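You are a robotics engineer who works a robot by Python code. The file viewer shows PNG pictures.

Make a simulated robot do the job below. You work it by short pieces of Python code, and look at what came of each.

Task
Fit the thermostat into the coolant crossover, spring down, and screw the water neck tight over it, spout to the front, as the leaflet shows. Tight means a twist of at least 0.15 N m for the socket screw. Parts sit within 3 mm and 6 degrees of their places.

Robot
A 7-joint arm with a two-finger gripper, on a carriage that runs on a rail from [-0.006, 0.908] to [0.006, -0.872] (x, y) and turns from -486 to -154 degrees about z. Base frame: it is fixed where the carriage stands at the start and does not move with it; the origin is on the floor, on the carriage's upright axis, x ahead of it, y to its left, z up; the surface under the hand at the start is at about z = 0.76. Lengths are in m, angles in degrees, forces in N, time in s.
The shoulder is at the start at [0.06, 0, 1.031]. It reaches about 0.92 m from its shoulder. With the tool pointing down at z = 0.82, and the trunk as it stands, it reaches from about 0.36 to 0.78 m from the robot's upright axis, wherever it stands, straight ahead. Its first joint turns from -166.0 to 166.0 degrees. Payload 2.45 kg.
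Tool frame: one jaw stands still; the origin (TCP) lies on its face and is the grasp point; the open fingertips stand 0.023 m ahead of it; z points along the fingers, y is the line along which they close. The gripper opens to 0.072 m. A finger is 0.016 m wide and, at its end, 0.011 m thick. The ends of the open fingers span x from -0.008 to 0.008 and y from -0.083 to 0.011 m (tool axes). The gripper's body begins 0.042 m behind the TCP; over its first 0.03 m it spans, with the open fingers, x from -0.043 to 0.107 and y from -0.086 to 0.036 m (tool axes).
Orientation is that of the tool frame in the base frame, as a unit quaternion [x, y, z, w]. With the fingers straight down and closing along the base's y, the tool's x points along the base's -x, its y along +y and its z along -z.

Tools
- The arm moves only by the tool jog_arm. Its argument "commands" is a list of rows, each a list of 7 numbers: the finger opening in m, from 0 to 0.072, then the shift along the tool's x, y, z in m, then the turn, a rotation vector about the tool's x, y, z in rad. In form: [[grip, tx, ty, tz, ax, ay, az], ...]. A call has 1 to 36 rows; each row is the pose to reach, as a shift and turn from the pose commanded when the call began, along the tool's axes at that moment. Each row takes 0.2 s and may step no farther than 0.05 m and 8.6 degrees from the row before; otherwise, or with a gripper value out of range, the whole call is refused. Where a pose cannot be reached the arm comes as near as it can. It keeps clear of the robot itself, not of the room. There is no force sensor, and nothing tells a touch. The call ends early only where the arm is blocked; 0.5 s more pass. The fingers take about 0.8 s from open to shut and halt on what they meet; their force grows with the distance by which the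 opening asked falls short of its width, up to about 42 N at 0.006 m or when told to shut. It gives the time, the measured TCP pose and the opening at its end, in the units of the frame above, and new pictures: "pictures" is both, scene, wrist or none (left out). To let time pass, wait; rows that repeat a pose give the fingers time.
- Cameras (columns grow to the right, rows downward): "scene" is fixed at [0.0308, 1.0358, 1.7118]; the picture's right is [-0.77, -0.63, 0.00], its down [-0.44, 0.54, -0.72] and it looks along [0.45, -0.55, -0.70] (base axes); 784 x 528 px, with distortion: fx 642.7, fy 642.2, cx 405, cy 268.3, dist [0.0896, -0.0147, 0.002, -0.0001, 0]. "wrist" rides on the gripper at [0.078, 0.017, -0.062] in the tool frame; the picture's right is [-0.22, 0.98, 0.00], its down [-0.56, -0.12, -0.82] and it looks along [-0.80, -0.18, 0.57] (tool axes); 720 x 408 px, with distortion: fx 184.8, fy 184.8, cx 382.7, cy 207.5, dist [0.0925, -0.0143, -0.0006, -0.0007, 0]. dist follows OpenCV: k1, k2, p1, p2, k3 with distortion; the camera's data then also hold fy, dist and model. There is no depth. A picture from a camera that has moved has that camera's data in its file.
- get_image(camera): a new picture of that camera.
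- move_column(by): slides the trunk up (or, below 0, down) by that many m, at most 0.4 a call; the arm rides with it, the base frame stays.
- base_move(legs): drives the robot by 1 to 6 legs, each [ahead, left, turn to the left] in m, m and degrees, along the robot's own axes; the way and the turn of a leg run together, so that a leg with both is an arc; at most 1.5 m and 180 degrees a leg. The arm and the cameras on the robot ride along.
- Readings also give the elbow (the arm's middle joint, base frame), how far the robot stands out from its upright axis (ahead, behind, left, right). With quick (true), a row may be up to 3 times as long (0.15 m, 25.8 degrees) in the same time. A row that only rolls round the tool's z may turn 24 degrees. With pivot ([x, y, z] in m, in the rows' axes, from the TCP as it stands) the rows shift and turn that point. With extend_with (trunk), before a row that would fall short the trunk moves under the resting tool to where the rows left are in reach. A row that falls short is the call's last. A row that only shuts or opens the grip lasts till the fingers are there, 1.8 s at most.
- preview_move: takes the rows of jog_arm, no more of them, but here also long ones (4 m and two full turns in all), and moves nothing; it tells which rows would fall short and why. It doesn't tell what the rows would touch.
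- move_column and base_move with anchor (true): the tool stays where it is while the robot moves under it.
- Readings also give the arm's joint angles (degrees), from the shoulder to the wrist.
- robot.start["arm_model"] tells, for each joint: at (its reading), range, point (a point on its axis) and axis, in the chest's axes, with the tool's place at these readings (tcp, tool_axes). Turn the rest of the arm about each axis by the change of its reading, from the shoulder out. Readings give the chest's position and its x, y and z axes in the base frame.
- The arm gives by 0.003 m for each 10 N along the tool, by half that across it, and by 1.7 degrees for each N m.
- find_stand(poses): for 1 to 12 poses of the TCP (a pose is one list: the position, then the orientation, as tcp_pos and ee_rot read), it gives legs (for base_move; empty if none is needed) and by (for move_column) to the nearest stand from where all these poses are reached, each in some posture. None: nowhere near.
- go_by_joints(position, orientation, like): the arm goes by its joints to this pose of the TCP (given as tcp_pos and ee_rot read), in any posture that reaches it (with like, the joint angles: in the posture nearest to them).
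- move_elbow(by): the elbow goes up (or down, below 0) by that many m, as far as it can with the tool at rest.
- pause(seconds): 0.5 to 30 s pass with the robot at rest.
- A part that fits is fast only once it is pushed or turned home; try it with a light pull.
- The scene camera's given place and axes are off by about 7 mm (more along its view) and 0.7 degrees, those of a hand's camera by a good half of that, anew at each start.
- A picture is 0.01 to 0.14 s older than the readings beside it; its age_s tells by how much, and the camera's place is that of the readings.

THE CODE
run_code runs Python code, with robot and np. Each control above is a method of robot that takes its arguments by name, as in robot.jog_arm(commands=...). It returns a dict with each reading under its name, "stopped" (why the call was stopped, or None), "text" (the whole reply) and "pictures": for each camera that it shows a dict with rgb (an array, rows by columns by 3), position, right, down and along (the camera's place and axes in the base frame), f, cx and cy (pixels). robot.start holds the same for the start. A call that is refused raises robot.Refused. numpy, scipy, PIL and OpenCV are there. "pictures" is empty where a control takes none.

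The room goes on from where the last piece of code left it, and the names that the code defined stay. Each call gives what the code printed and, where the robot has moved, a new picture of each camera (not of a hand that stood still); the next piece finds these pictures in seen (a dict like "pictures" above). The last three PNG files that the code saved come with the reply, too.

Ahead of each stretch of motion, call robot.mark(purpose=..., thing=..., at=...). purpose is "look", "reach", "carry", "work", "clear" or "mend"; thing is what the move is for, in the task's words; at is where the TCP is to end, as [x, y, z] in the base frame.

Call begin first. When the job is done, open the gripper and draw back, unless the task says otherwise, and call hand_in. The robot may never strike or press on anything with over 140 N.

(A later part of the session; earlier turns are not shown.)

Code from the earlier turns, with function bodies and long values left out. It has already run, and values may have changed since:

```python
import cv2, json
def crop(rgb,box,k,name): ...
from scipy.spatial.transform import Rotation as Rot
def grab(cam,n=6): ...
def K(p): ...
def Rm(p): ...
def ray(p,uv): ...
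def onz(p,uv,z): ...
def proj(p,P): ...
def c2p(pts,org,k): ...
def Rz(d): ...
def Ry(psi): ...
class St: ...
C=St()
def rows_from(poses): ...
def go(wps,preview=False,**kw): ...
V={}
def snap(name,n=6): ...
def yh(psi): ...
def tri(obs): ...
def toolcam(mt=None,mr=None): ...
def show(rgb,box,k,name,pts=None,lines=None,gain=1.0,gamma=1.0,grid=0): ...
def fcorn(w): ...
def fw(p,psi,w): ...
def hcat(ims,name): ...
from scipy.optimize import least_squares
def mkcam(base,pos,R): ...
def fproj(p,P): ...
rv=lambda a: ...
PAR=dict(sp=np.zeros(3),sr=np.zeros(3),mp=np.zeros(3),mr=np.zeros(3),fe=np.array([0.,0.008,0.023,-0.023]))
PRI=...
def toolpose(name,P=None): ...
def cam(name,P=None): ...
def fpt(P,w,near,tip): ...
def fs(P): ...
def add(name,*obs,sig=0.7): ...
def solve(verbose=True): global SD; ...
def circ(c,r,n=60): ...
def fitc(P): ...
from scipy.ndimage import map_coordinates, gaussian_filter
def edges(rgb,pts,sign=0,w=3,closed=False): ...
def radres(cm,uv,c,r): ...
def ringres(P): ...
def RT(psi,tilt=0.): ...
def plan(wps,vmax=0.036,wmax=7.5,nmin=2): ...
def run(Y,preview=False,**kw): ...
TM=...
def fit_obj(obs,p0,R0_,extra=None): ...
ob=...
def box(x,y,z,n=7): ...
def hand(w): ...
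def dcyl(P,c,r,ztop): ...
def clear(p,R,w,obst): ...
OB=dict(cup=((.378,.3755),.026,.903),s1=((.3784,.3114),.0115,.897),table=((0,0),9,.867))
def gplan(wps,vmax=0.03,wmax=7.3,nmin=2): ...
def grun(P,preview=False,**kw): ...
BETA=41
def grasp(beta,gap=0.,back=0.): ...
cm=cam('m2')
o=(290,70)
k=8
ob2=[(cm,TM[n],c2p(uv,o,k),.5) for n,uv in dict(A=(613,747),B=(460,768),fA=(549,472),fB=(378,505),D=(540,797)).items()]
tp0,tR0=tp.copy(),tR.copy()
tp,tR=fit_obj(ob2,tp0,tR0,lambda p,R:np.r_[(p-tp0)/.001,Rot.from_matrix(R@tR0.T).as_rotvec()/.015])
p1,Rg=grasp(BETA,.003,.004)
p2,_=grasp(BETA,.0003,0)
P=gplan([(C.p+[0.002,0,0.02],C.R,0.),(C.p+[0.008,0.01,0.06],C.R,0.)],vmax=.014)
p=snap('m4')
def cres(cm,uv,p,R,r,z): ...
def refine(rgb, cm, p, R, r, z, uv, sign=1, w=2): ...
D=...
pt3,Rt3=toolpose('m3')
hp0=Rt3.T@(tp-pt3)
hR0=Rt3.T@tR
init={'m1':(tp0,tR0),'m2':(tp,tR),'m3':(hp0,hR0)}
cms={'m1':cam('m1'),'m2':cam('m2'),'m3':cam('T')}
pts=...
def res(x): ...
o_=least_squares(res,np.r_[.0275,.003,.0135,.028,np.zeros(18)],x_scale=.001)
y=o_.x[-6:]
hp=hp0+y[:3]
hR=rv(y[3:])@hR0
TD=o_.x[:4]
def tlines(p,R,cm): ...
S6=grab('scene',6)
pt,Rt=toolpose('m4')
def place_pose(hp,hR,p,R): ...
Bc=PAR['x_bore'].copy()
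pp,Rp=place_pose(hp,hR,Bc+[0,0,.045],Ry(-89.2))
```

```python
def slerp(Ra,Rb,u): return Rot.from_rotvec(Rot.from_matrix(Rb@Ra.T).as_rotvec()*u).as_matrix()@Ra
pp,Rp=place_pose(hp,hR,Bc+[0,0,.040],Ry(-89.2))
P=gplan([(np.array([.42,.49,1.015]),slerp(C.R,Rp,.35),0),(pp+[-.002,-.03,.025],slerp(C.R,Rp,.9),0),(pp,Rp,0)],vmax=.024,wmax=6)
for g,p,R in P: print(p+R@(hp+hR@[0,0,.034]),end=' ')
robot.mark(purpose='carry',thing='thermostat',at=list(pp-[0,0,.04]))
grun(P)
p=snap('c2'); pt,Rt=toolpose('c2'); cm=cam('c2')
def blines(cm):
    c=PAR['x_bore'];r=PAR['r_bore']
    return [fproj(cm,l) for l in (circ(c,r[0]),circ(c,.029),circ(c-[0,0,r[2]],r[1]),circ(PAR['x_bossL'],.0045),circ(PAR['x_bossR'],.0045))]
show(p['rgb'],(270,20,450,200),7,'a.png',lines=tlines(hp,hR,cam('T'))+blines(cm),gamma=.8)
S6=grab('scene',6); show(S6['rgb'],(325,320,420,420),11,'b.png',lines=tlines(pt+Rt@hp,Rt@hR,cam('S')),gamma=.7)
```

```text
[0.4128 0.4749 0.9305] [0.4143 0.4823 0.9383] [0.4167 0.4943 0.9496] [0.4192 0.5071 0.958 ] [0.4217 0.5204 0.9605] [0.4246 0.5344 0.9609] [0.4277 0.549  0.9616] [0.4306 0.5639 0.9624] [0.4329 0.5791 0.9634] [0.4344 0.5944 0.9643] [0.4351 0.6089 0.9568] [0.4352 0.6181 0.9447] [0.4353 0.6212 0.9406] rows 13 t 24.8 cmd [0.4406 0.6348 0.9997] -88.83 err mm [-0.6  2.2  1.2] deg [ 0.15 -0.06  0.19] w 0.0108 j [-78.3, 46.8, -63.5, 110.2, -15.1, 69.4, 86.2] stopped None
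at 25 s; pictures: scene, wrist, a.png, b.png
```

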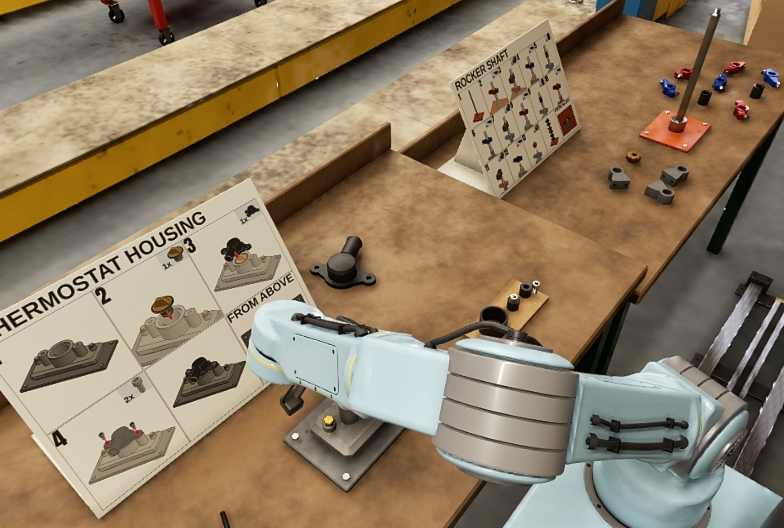

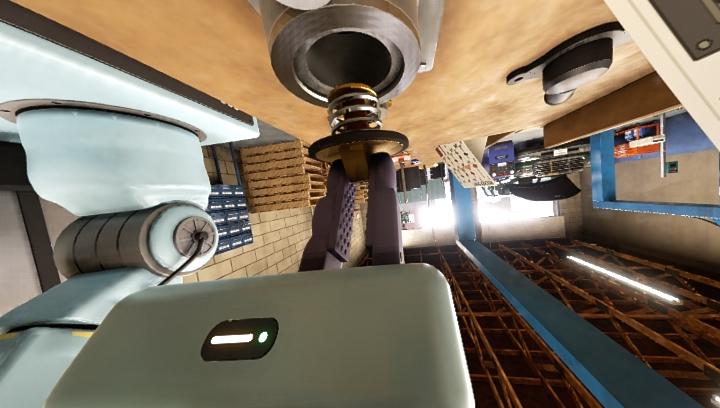

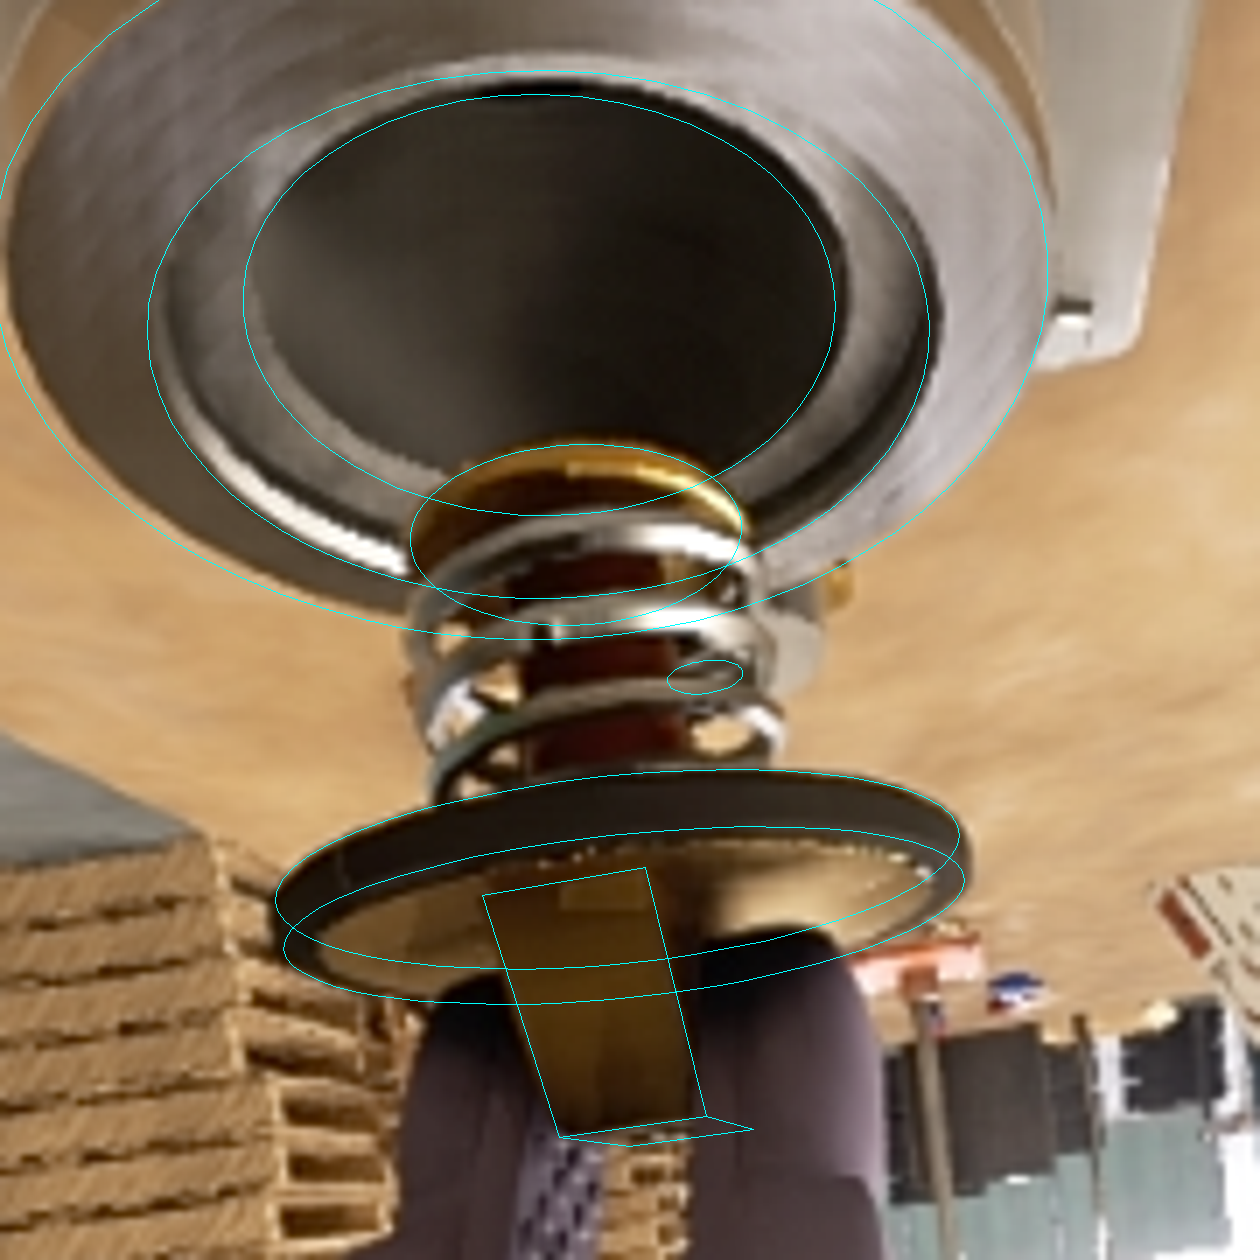

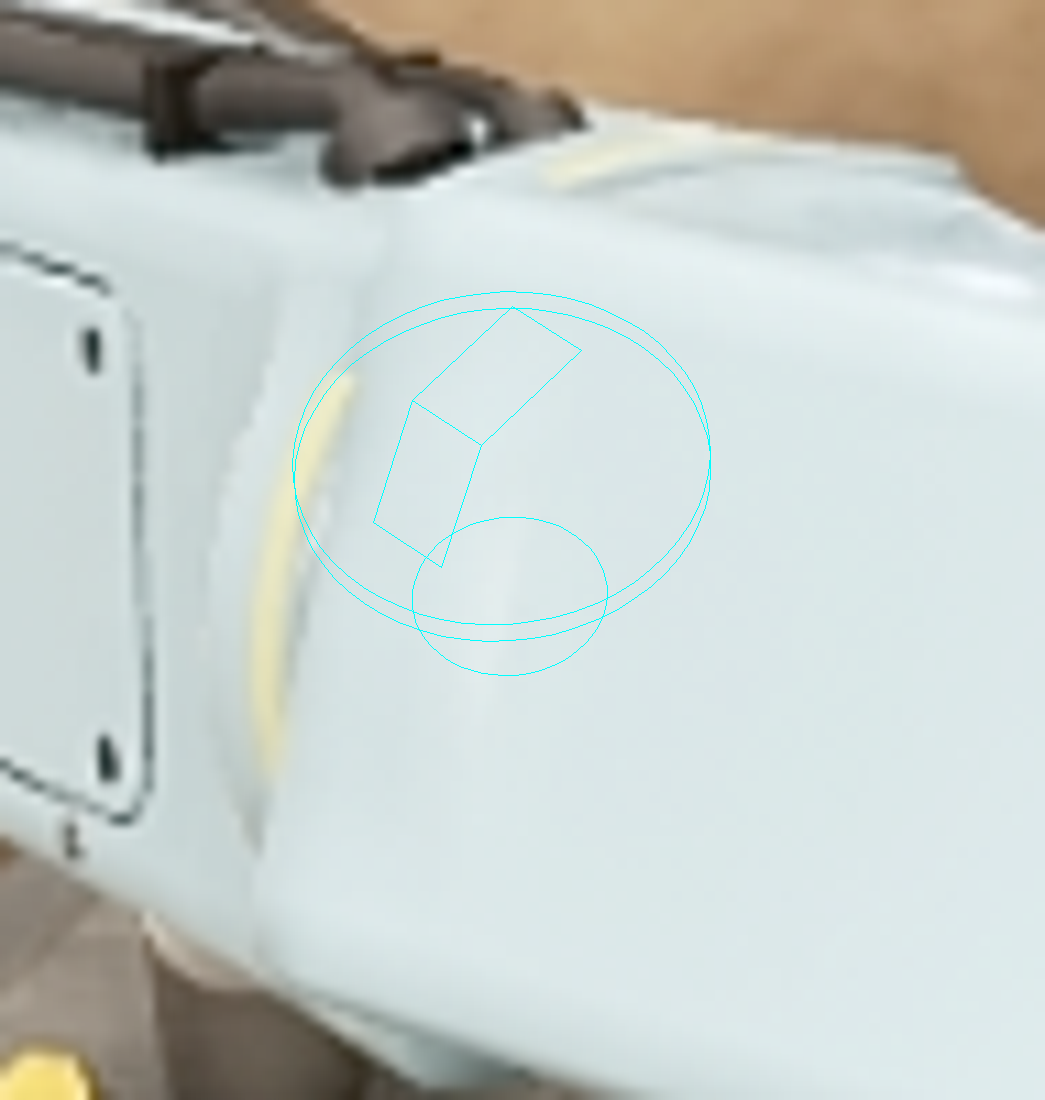

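```python
o=(270,20);k=7
outC2=c2p([(8,260),(40,370),(110,465),(200,535),(300,582),(400,615),(880,535),(960,470),(1030,370),(1058,260),(1035,150),(990,70)],o,k)
inC2=c2p([(255,290),(290,180),(400,108),(550,78),(700,108),(810,190),(850,290),(820,385),(750,455),(290,380),(380,450)],o,k)
r_=PAR['r_bore']
f=lambda c:np.r_[radres(cm,outC2,c,r_[0])/.7,radres(cm,inC2,c-[0,0,r_[2]],r_[1])/.7,(c-Bc)/.0015]
o_=least_squares(f,Bc,x_scale=.001); print((o_.x-Bc)*1e3,np.round(o_.fun,1),np.sqrt(np.diag(np.linalg.inv(o_.jac.T@o_.jac)))*1e3)
B2=o_.x
pp,Rp=place_pose(hp,hR,B2+[0,0,.008],Ry(-89.2))
grun(gplan([(pp,Rp,0)],vmax=.009))
p=snap('c3'); cm=cam('c3')
def blines(cm,c):
    r=PAR['r_bore']
    return [fproj(cm,l) for l in (circ(c,r[0]),circ(c,.029),circ(c-[0,0,r[2]],r[1]))]
show(p['rgb'],(265,70,450,200),8,'a.png',lines=tlines(hp,hR,cam('T'))+blines(cm,B2),gamma=.7)
show(p['rgb'],(265,70,450,200),8,'b.png',gamma=.7)
```

```text
[ 0.8874 -0.8831 -1.39  ] [-0.3  0.2  0.2  0.2  0.5 -0.3  0.   0.1  0.2  0.   0.7  0.2 -0.5 -1.2
  0.3  0.2  0.4  0.3 -0.9 -0.9 -1.2  0.4  1.9  0.6 -0.6 -0.9] [0.1136 0.2805 0.216 ]
rows 6 t 26.3 cmd [0.4415 0.6339 0.9663] -88.83 err mm [-0.3  0.2  0.8] deg [ 0.15 -0.06  0.19] w 0.0108 j [-76.6, 49.9, -60.9, 111.6, -11.2, 64.5, 88.1] stopped None
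at 26 s; pictures: scene, wrist, a.png, b.png
```

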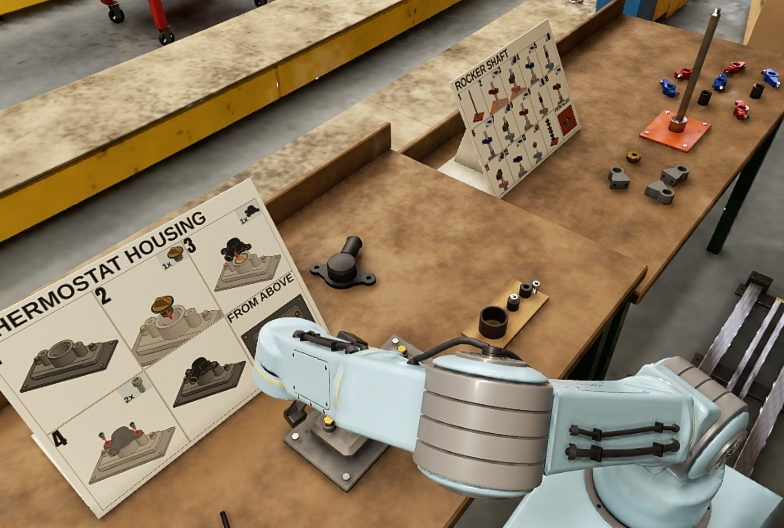

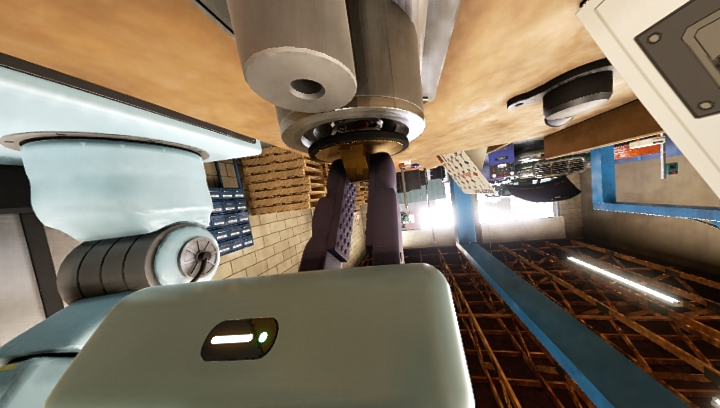

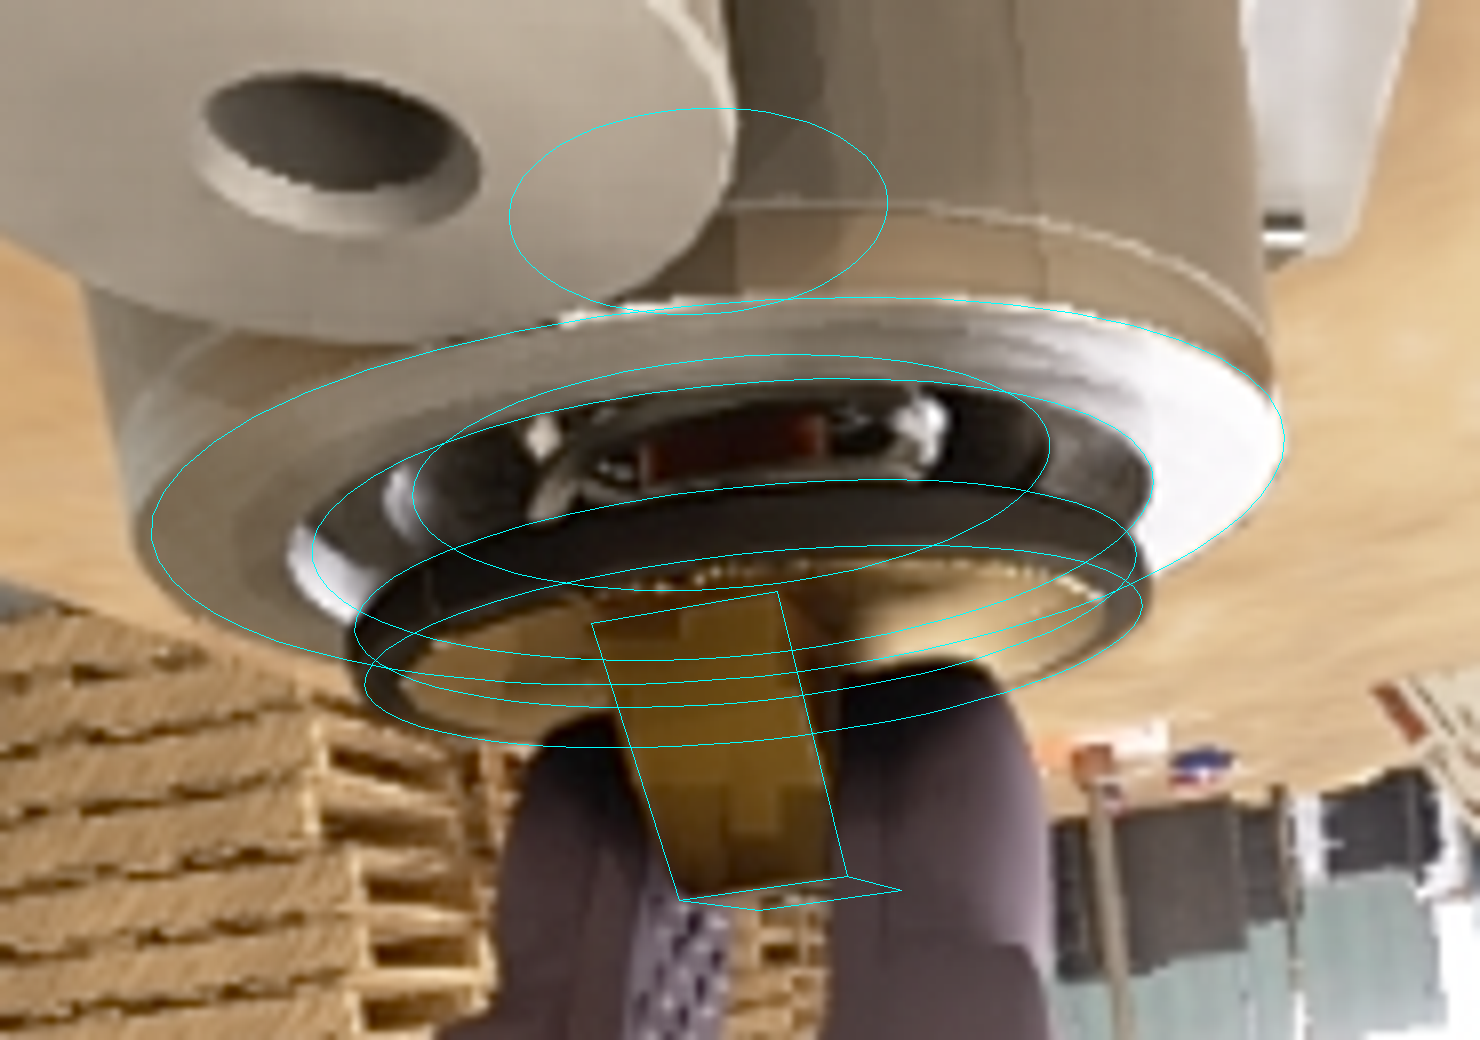

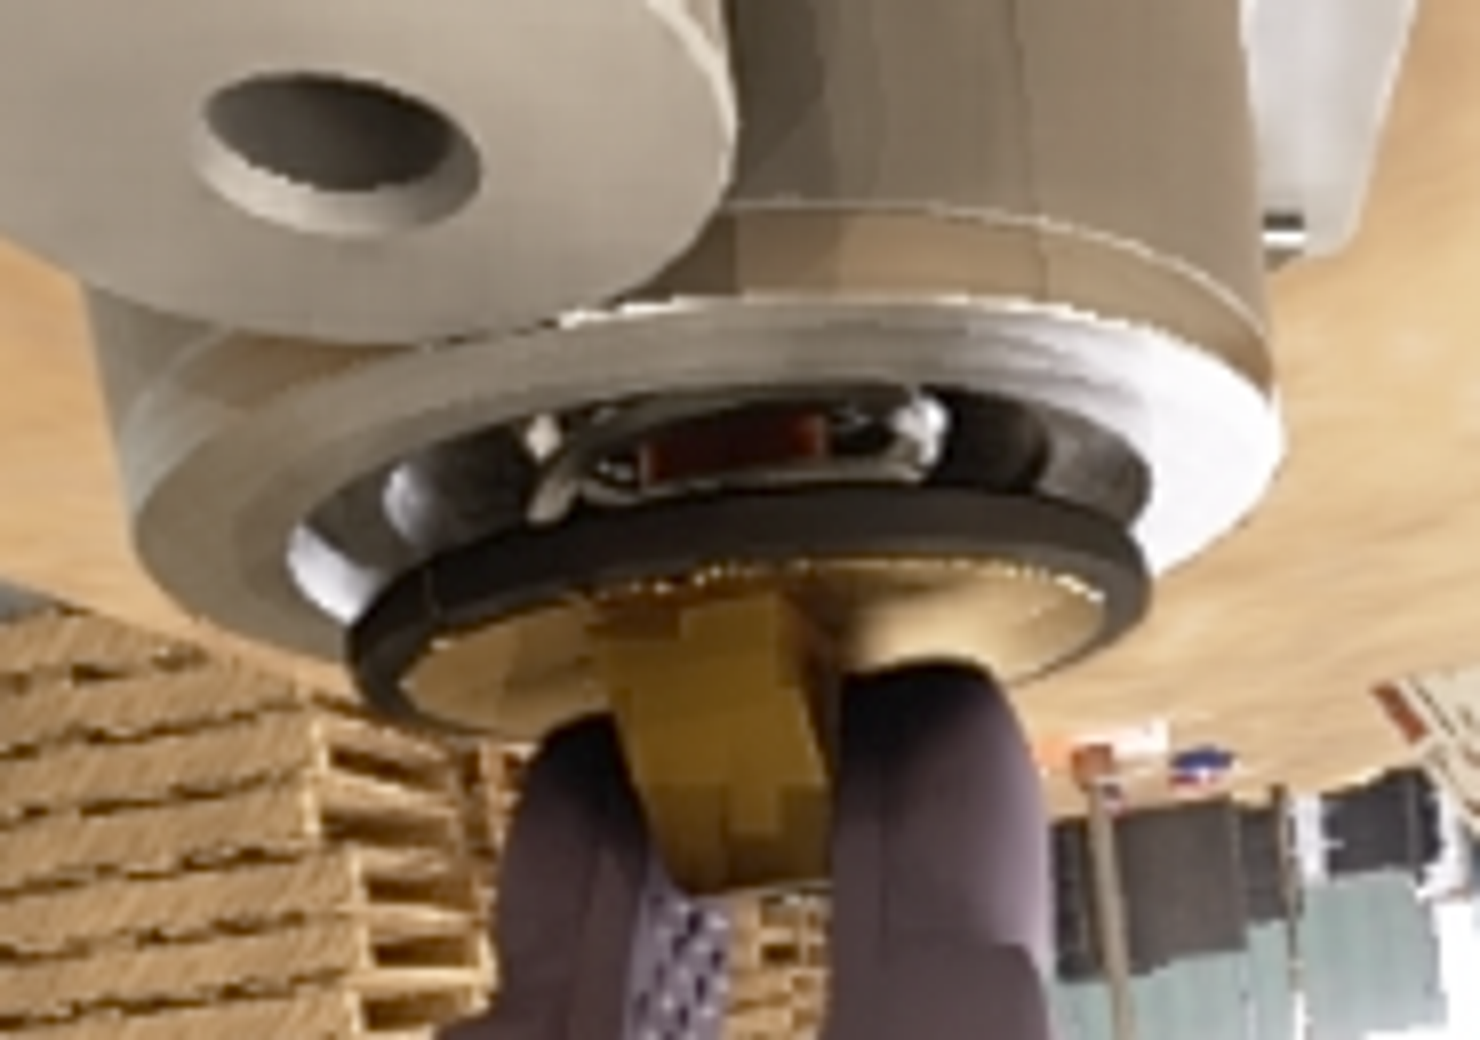

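```python
B3=B2+[-.0006,0,0]
pp,Rp=place_pose(hp,hR,B3+[0,0,-.0012],Ry(-89.2))
grun(gplan([(pp,Rp,0)],vmax=.004))
p=snap('c4'); cm=cam('c4')
show(p['rgb'],(265,90,450,200),8,'a.png',lines=tlines(hp,hR,cam('T'))+blines(cm,B3),gamma=.7)
show(p['rgb'],(265,90,450,200),8,'b.png',gamma=.7)
```

```text
rows 4 t 27.3 cmd [0.4409 0.6339 0.9571] -88.83 err mm [-0.4  1.6  1.2] deg [-0.25 -0.12  0.29] w 0.0108 j [-76.4, 50.8, -60.4, 111.9, -10.5, 63.6, 88.7] stopped None
at 27 s; pictures: scene, wrist, a.png, b.png
```

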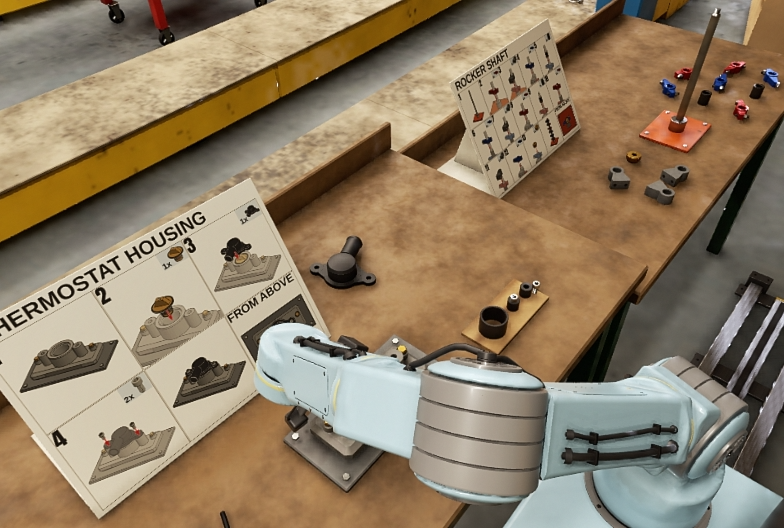

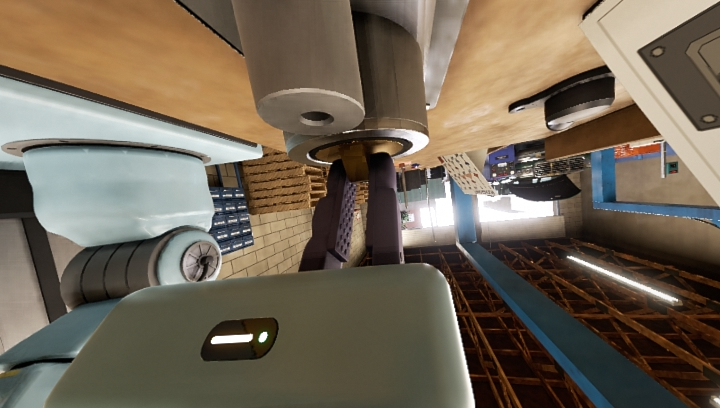

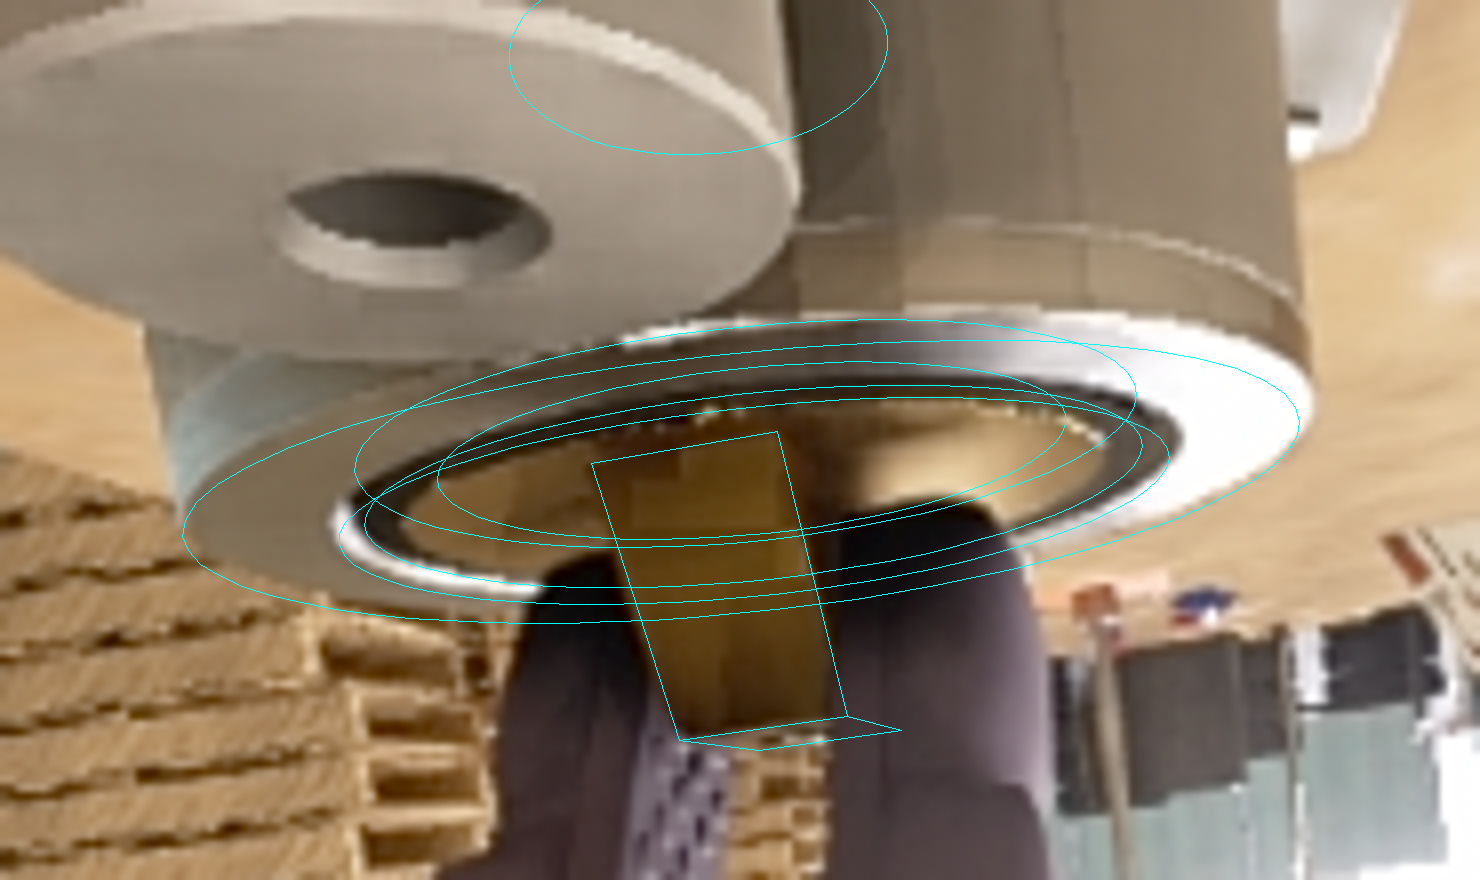

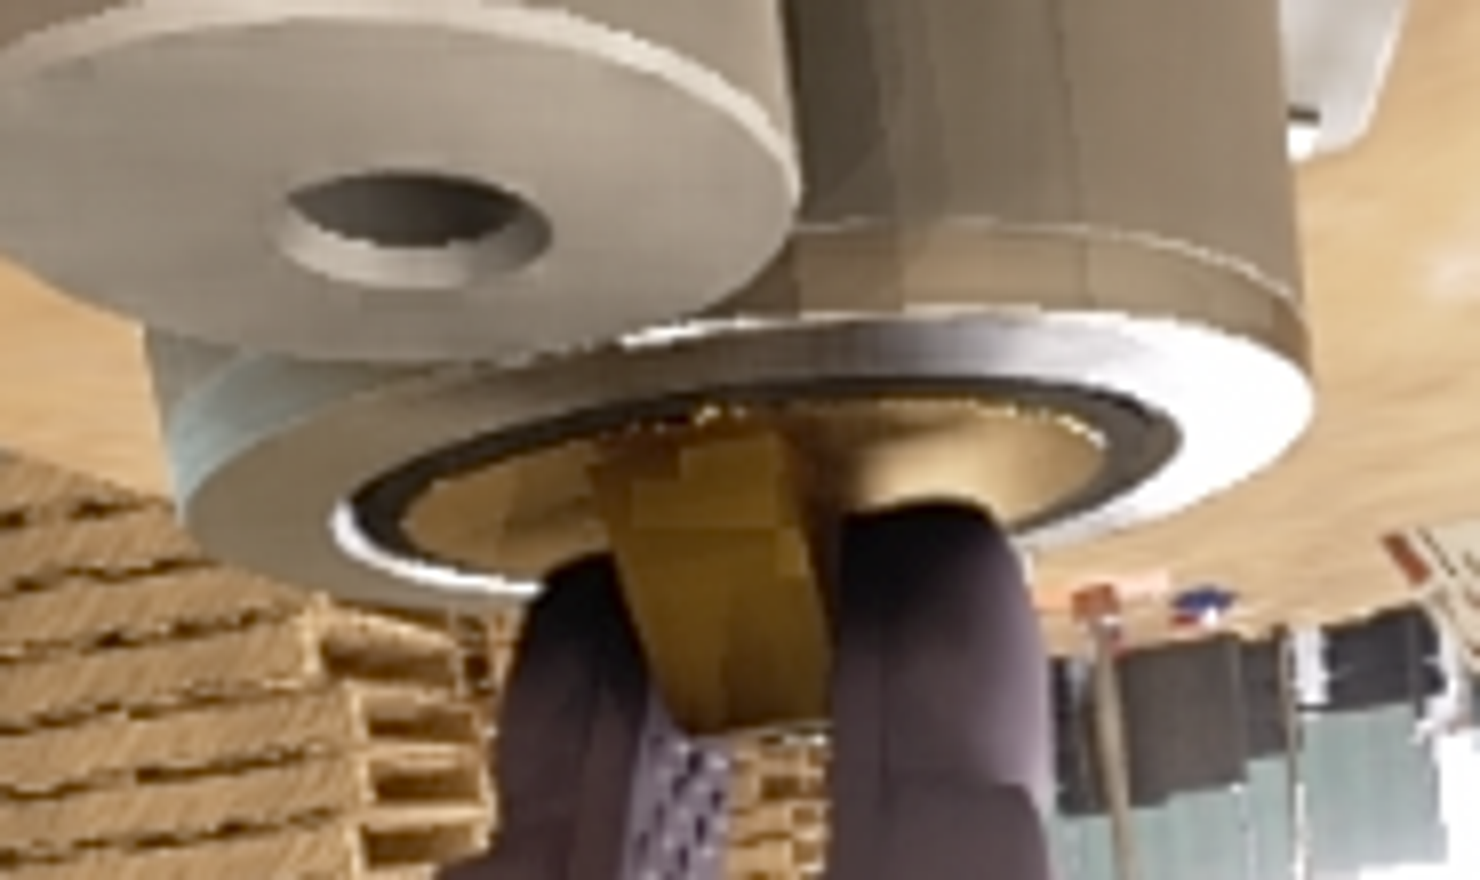

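```python
print('leaflet top',tri([(cam('S'),(252,178)),(cam('w1'),(479,284))]))
robot.mark(purpose='clear',thing='thermostat',at=list(C.p+[0.003,0.008,0.045]))
R_=C.R.copy(); p_=C.p.copy()
grun([(.02,p_,R_),(.02,p_+R_[:,1]*.002+[0,0,.002],R_),(.02,p_+R_[:,1]*.003+[0,.003,.014],R_),(.024,p_+R_[:,1]*.003+[0,.004,.036],R_)])
p=snap('c5'); show(p['rgb'],(265,20,450,200),6,'a.png',gamma=.7)
C.psi=-89.0; C.t=-39.8; print(Rot.from_matrix(RT(C.psi,C.t)@C.R.T).as_rotvec(degrees=True))
Nc=(PAR['x_nh1']+PAR['x_nh2'])/2; PSN=125.
tgt=np.r_[Nc[:2],0.962]+yh(PSN)*0.036
wp=[([0.445,0.61,1.04],-70,.04,-25),([0.50,0.49,1.05],10,.072,0),([0.61,0.43,1.01],100,.072,0),(tgt,PSN,.072,0)]
Y=plan(wp,wmax=7.6); print(len(Y)); run(Y,True)
```

```text
leaflet top (array([0.7343, 0.5507, 1.1224]), array([2.4757, 2.4757]))
rows 4 t 29.4 cmd [0.4439 0.638  0.9931] -88.83 err mm [-1.3  0.1 -0.9] deg [-0.36 -0.07  0.19] w 0.0238 j [-77.8, 48.2, -62.7, 109.7, -14.4, 69.0, 86.7] stopped None
[-0.0337 -0.1258 -0.1711]
30
every row is in reach
at 29 s; pictures: scene, wrist, a.png
```

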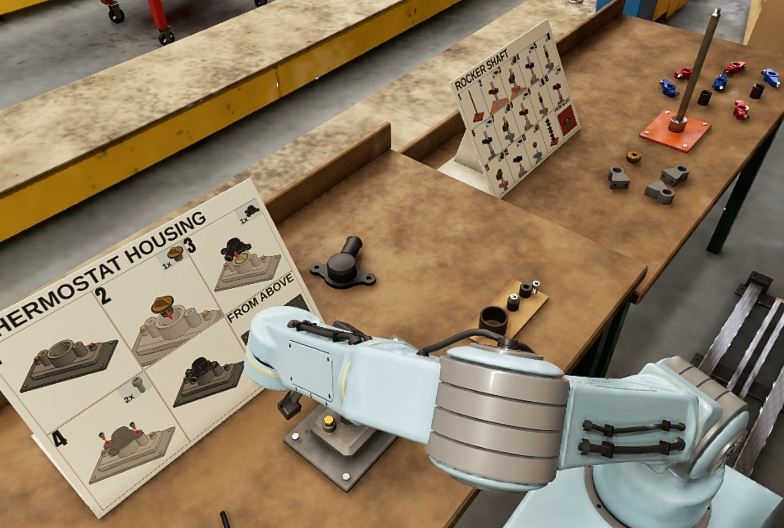

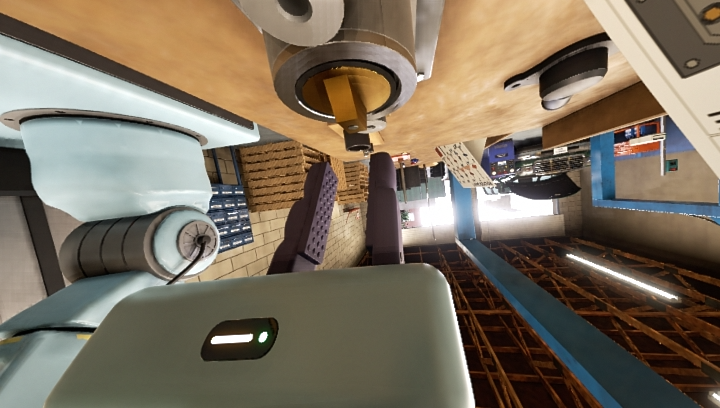

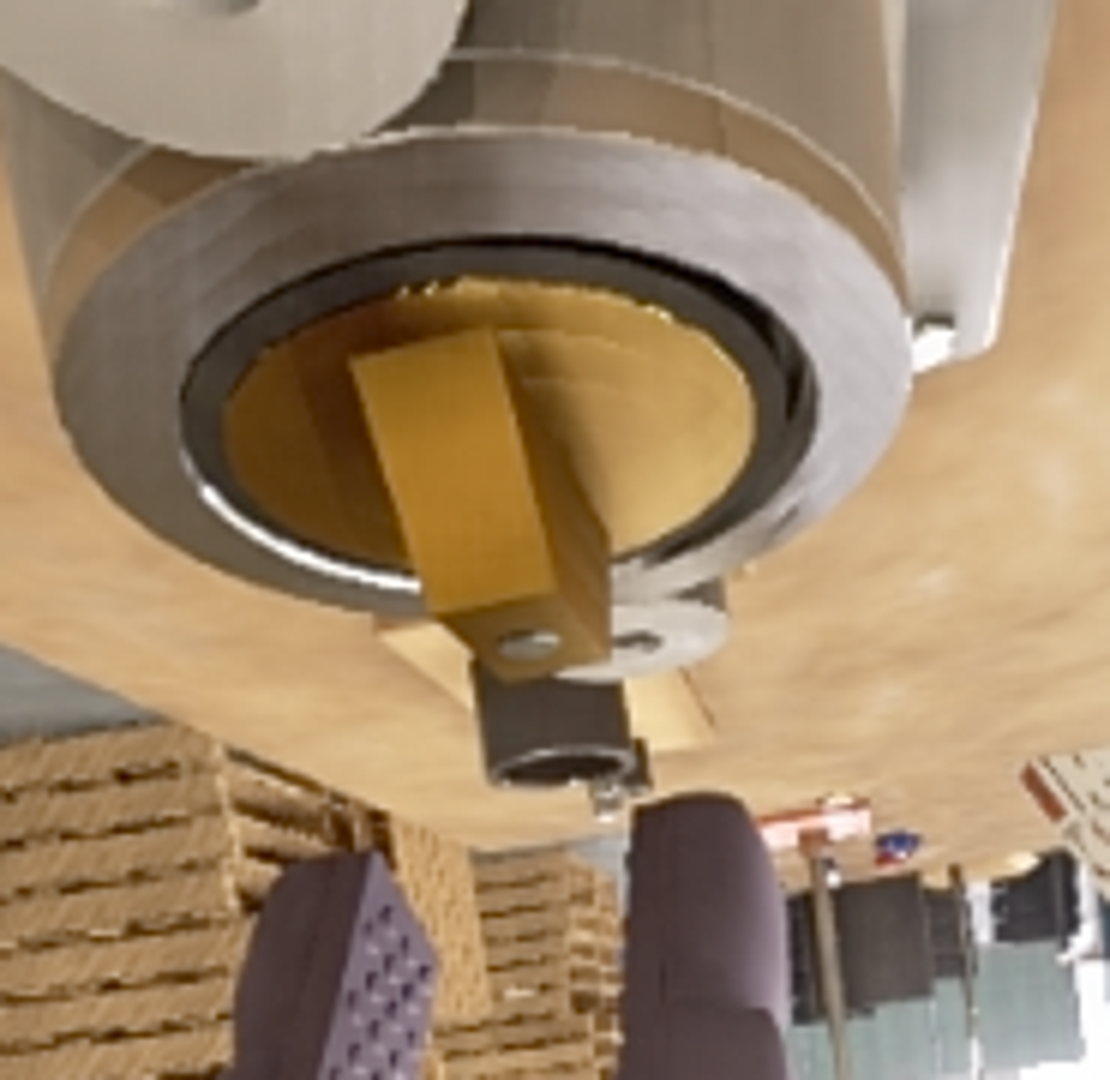

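```python
robot.mark(purpose='reach',thing='water neck',at=list(np.r_[Nc[:2],0.896]+yh(PSN)*0.028))
run(Y)
p=snap('n1'); show(p['rgb'],(200,0,480,220),5,'a.png',gamma=.6)
S7=grab('scene',6); show(S7['rgb'],(330,330,420,420),10,'b.png',gamma=.9)
```

```text
rows 30 t 35.9 cmd [0.6438 0.4183 0.962 ] 125.0 0.0 err mm [ 0.1  1.4 -0.4] deg [0.11 0.2  0.08] w 0.0718 j [7.2, 43.0, 3.1, 82.9, -19.7, 63.5, -145.7] stopped None
at 36 s; pictures: scene, wrist, a.png, b.png
```

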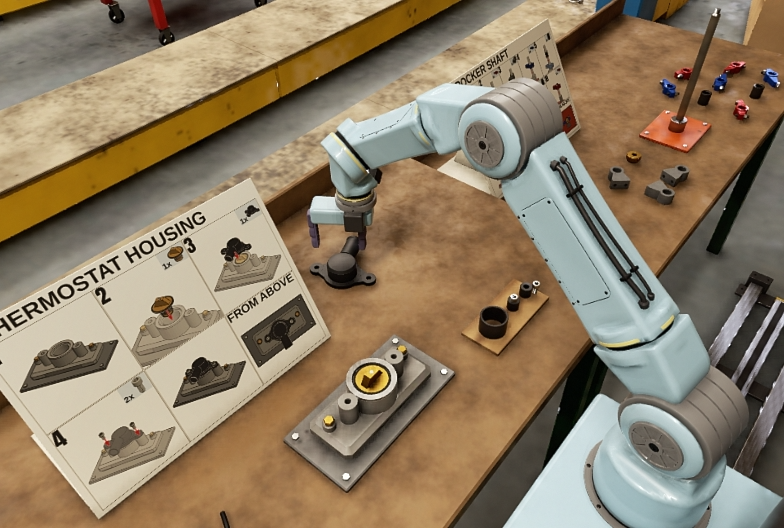

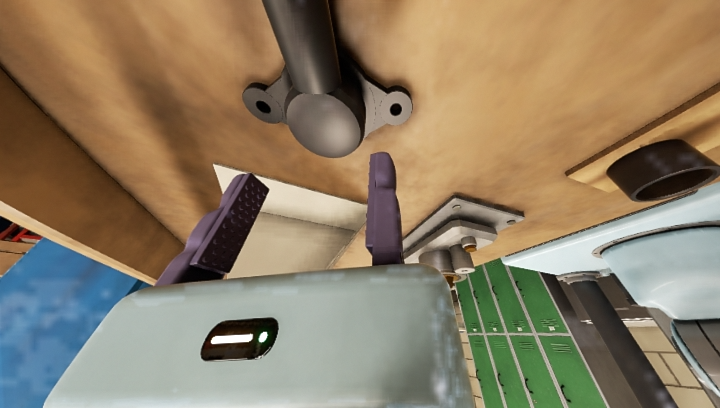

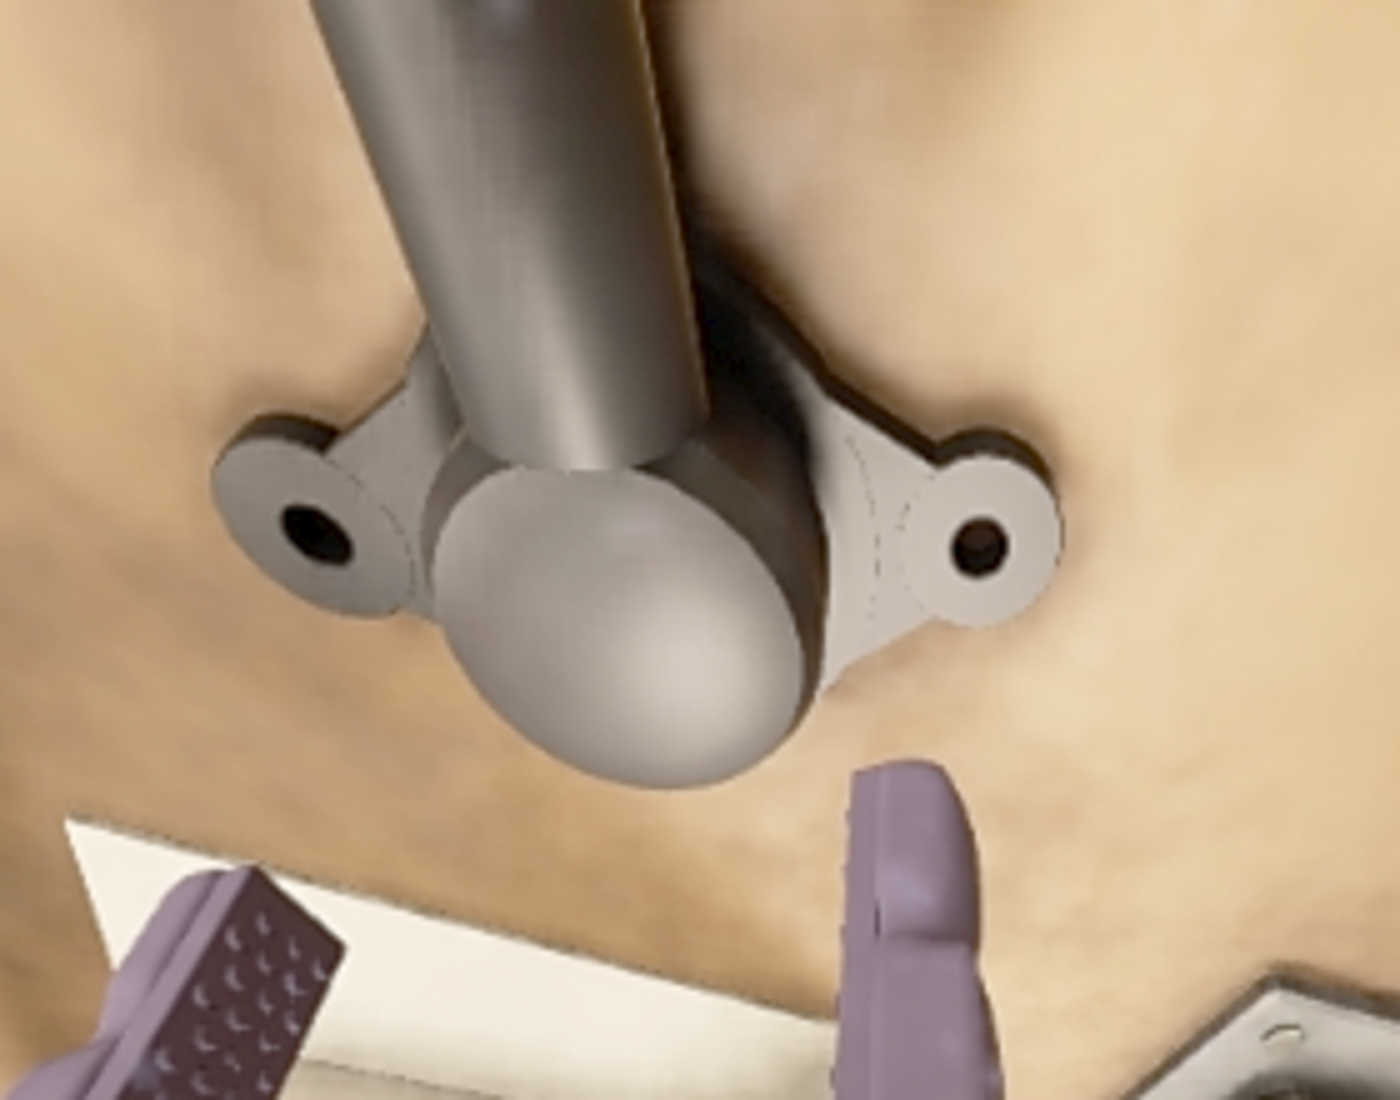

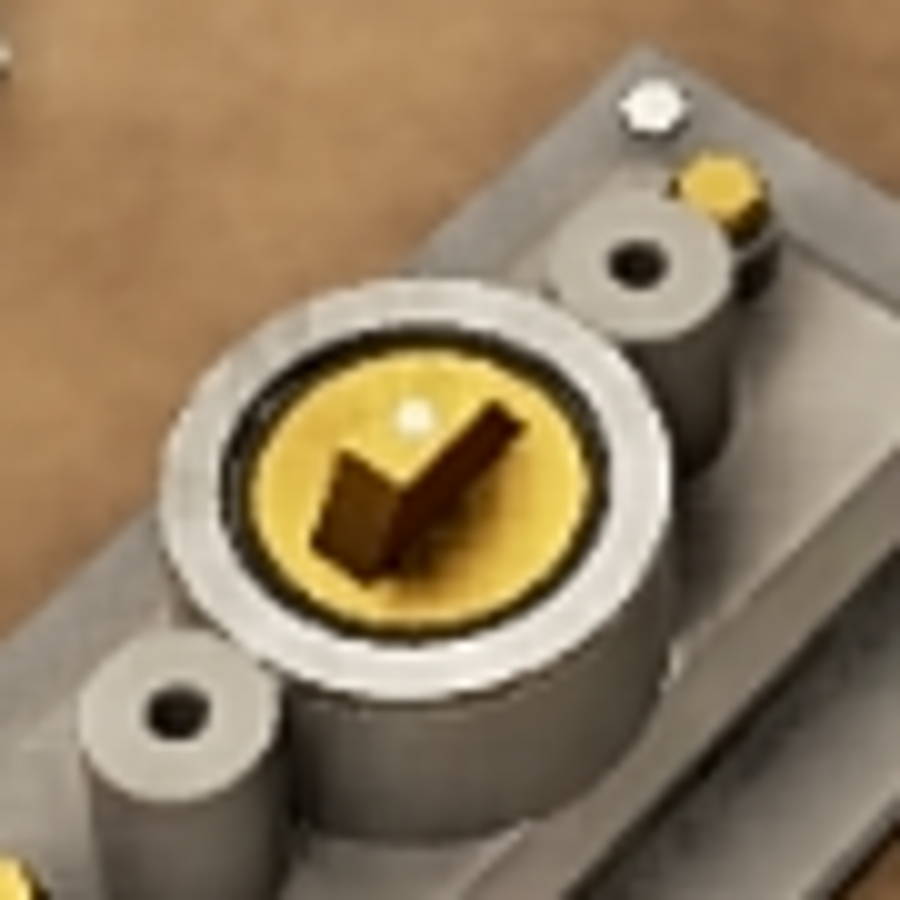

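```python
def blob(rgb,uv,rad,dark=True,up=6):
    x0,y0=int(round(uv[0]))-rad,int(round(uv[1]))-rad
    g=cv2.resize(rgb[y0:y0+2*rad+1,x0:x0+2*rad+1].astype(np.float32).mean(2),None,fx=up,fy=up,interpolation=cv2.INTER_CUBIC)
    if not dark: g=-g
    lo=np.percentile(g,2); hi=np.percentile(g,70); m=(g<(lo+hi)/2).astype(np.uint8)
    n,lab=cv2.connectedComponents(m); c=int((uv[1]-y0+.5)*up),int((uv[0]-x0+.5)*up); l=lab[c]
    cnt=max(cv2.findContours((lab==l).astype(np.uint8),cv2.RETR_EXTERNAL,cv2.CHAIN_APPROX_NONE)[0],key=len)[:,0]
    return (cnt+.5)/up-.5+[x0,y0]
def holec(cm,cnt,z):
    c,r,s=fitc(onz(cm,cnt,z)); return fproj(cm,np.r_[c,z])[0],r,s
o=(200,0);k=5; n1=V['n1']
solve(False)
for n in V: 
    if n!='w0': PRI['v_'+n]=(np.zeros(6),np.array([.0008]*3+[.0012]*3))
for nm,uv in (('nh1',(979,547)),('nh2',(317,535))):
    q,r,s=holec(cam('n1'),blob(n1['rgb'],c2p(uv,o,k),12),.869); print(nm,q,c2p(uv,o,k),r,s); add(nm,('n1',q),sig=.3)
add('boltA',('n1',c2p((1284,1035),o,k)))
add('plateA',('n1',c2p((1270,985),o,k)),sig=1.)
add('bossR',('c5',c2p((632,641),(265,20),6)))
solve()
top=c2p([(433,590),(445,530),(490,480),(660,478),(730,520),(785,595),(805,680),(785,740),(730,780),(660,790),(570,760),(490,695),(450,640)],o,k)
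for z in (.895,.9,.905): print(z,fitc(onz(cam('n1'),top,z)))
print((PAR['x_nh1']+PAR['x_nh2'])/2,PAR['v_n1'])
```

```text
nh1 [395.4135 109.2937] [395.4 109. ] 0.004734420964745719 6.335412926502154e-05
nh2 [262.9896 106.8705] [263.  106.6] 0.004775611510047698 0.00010825780283550152
  res pri_mr [-0.2 -0.6 -1.5]
  res pri_fe [ 1.3 -1.1 -0.  -1.6]
  res pri_v_t1 [-0.6 -1.7  1.   0.2 -0.   0.1]
sp [ 0.0013 -0.0006  0.0019] +- [3.4 2.5 3.6]
sr [-0.0057 -0.0052 -0.0011] +- [2.8 3.3 2.6]
mp [-0.0054  0.0046  0.0018] +- [0.5 0.4 0.7]
mr [-0.0013 -0.0043 -0.0107] +- [2.2 2.7 3.1]
fe [ 0.0009  0.0074  0.023  -0.031 ] +- [0.2 0.2 0.5 0.6]
x_trayA [0.4159 0.2461 0.8665] +- [0.8 1.7 1.3]
x_trayB [0.3416 0.2444 0.8665] +- [1.  1.6 1.3]
x_screw1 [0.3784 0.3111 0.8962] +- [0.6 1.4 1.3]
x_plateA [0.5011 0.4914 0.868 ] +- [0.7 0.9 1.5]
x_boltA [0.4877 0.5043 0.872 ] +- [0.7 0.8 1.3]
x_nh1 [0.6261 0.4171 0.8694] +- [0.7 0.7 1.1]
x_nh2 [0.7219 0.4582 0.8694] +- [0.8 0.8 1.1]
x_leafA [0.5836 0.5618 0.8671] +- [1.3 1.2 2.3]
x_screw2 [0.3666 0.2552 0.8926] +- [0.8 2.6 1.9]
x_hold2 [0.3785 0.2691 0.8877] +- [0.7 2.8 2.1]
x_trayC [0.4146 0.4155 0.8664] +- [0.6 0.6 1.3]
x_trayD [0.3407 0.4146 0.8665] +- [0.7 0.7 1.3]
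x_pin [0.3777 0.3756 0.9222] +- [0.5 1.6 1.7]
x_brA [0.3799 0.3866 0.9218] +- [0.5 0.8 1. ]
x_brB [0.3689 0.3829 0.9218] +- [0.5 0.9 1.1]
x_brC [0.3869 0.3682 0.9218] +- [0.5 0.9 1. ]
x_brF [0.3897 0.3597 0.9053] +- [0.6 1.  1.4]
x_brD [0.3758 0.3641 0.9218] +- [0.6 0.9 1. ]
x_ftA [0.377  0.3944 0.9053] +- [0.6 0.9 1.4]
x_ftB [0.3658 0.3912 0.9053] +- [0.6 0.9 1.4]
x_bossL [0.4351 0.6729 0.9348] +- [0.8 0.8 1. ]
x_bossR [0.4366 0.5687 0.9348] +- [0.6 0.7 0.9]
x_bore [0.4358 0.6207 0.9348] +- [0.6 0.7 0.9]
r_bore [0.0378 0.0223 0.0041] +- [0.2 0.2 0.5]
x_plateB [0.372  0.4919 0.8684] +- [1.  1.  1.8]
0.895 (array([0.6736, 0.4389]), np.float64(0.025428075976440017), np.float64(0.0003496351505191062))
0.9 (array([0.6734, 0.4353]), np.float64(0.024426966631209062), np.float64(0.0003358699322254663))
0.905 (array([0.6731, 0.4317]), np.float64(0.02342585728600774), np.float64(0.00032210471393188787))
[0.674  0.4376 0.8694] [-0.0002  0.0004 -0.      0.0001  0.0002  0.    ]
at 36 s; pictures: none, as the robot has not moved
```

```python
Nc=(PAR['x_nh1']+PAR['x_nh2'])/2
print('spout end',tri([(cam('S'),c2p((652,200),(300,225),12)),(cam('c1'),c2p((652,700),(490,125),9)),(cam('m4'),(626,152))]))
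Nxy=np.r_[Nc[:2],0]
show(n1['rgb'],(230,40,430,180),7,'b.png',gamma=.5,lines=[fproj(cam('n1'),circ(Nxy+[0,0,z],.0275)) for z in (.8694,.891)])
go([(Nxy+yh(PSN)*0.0345+[0,0,.93],PSN,.072),(Nxy+yh(PSN)*0.033+[0,0,.898],PSN,.068)],vmax=.016)
p=snap('n2'); show(p['rgb'],(200,0,480,260),5,'a.png',gamma=.5,lines=[fproj(cam('n2'),circ(Nxy+[0,0,z],r)) for z,r in ((.8694,.0275),(.891,.0275),(.897,.025))])
```

```text
spout end (array([0.7027, 0.372 , 0.886 ]), array([0.5625, 0.2336, 0.6616]))
rows 6 t 37.5 cmd [0.647  0.4187 0.898 ] 125.0 0.0 err mm [ 1.   0.5 -0.5] deg [0.15 0.05 0.08] w 0.0682 j [6.4, 48.6, 1.7, 84.2, -16.3, 55.3, -143.7] stopped None
at 37 s; pictures: scene, wrist, b.png, a.png
```

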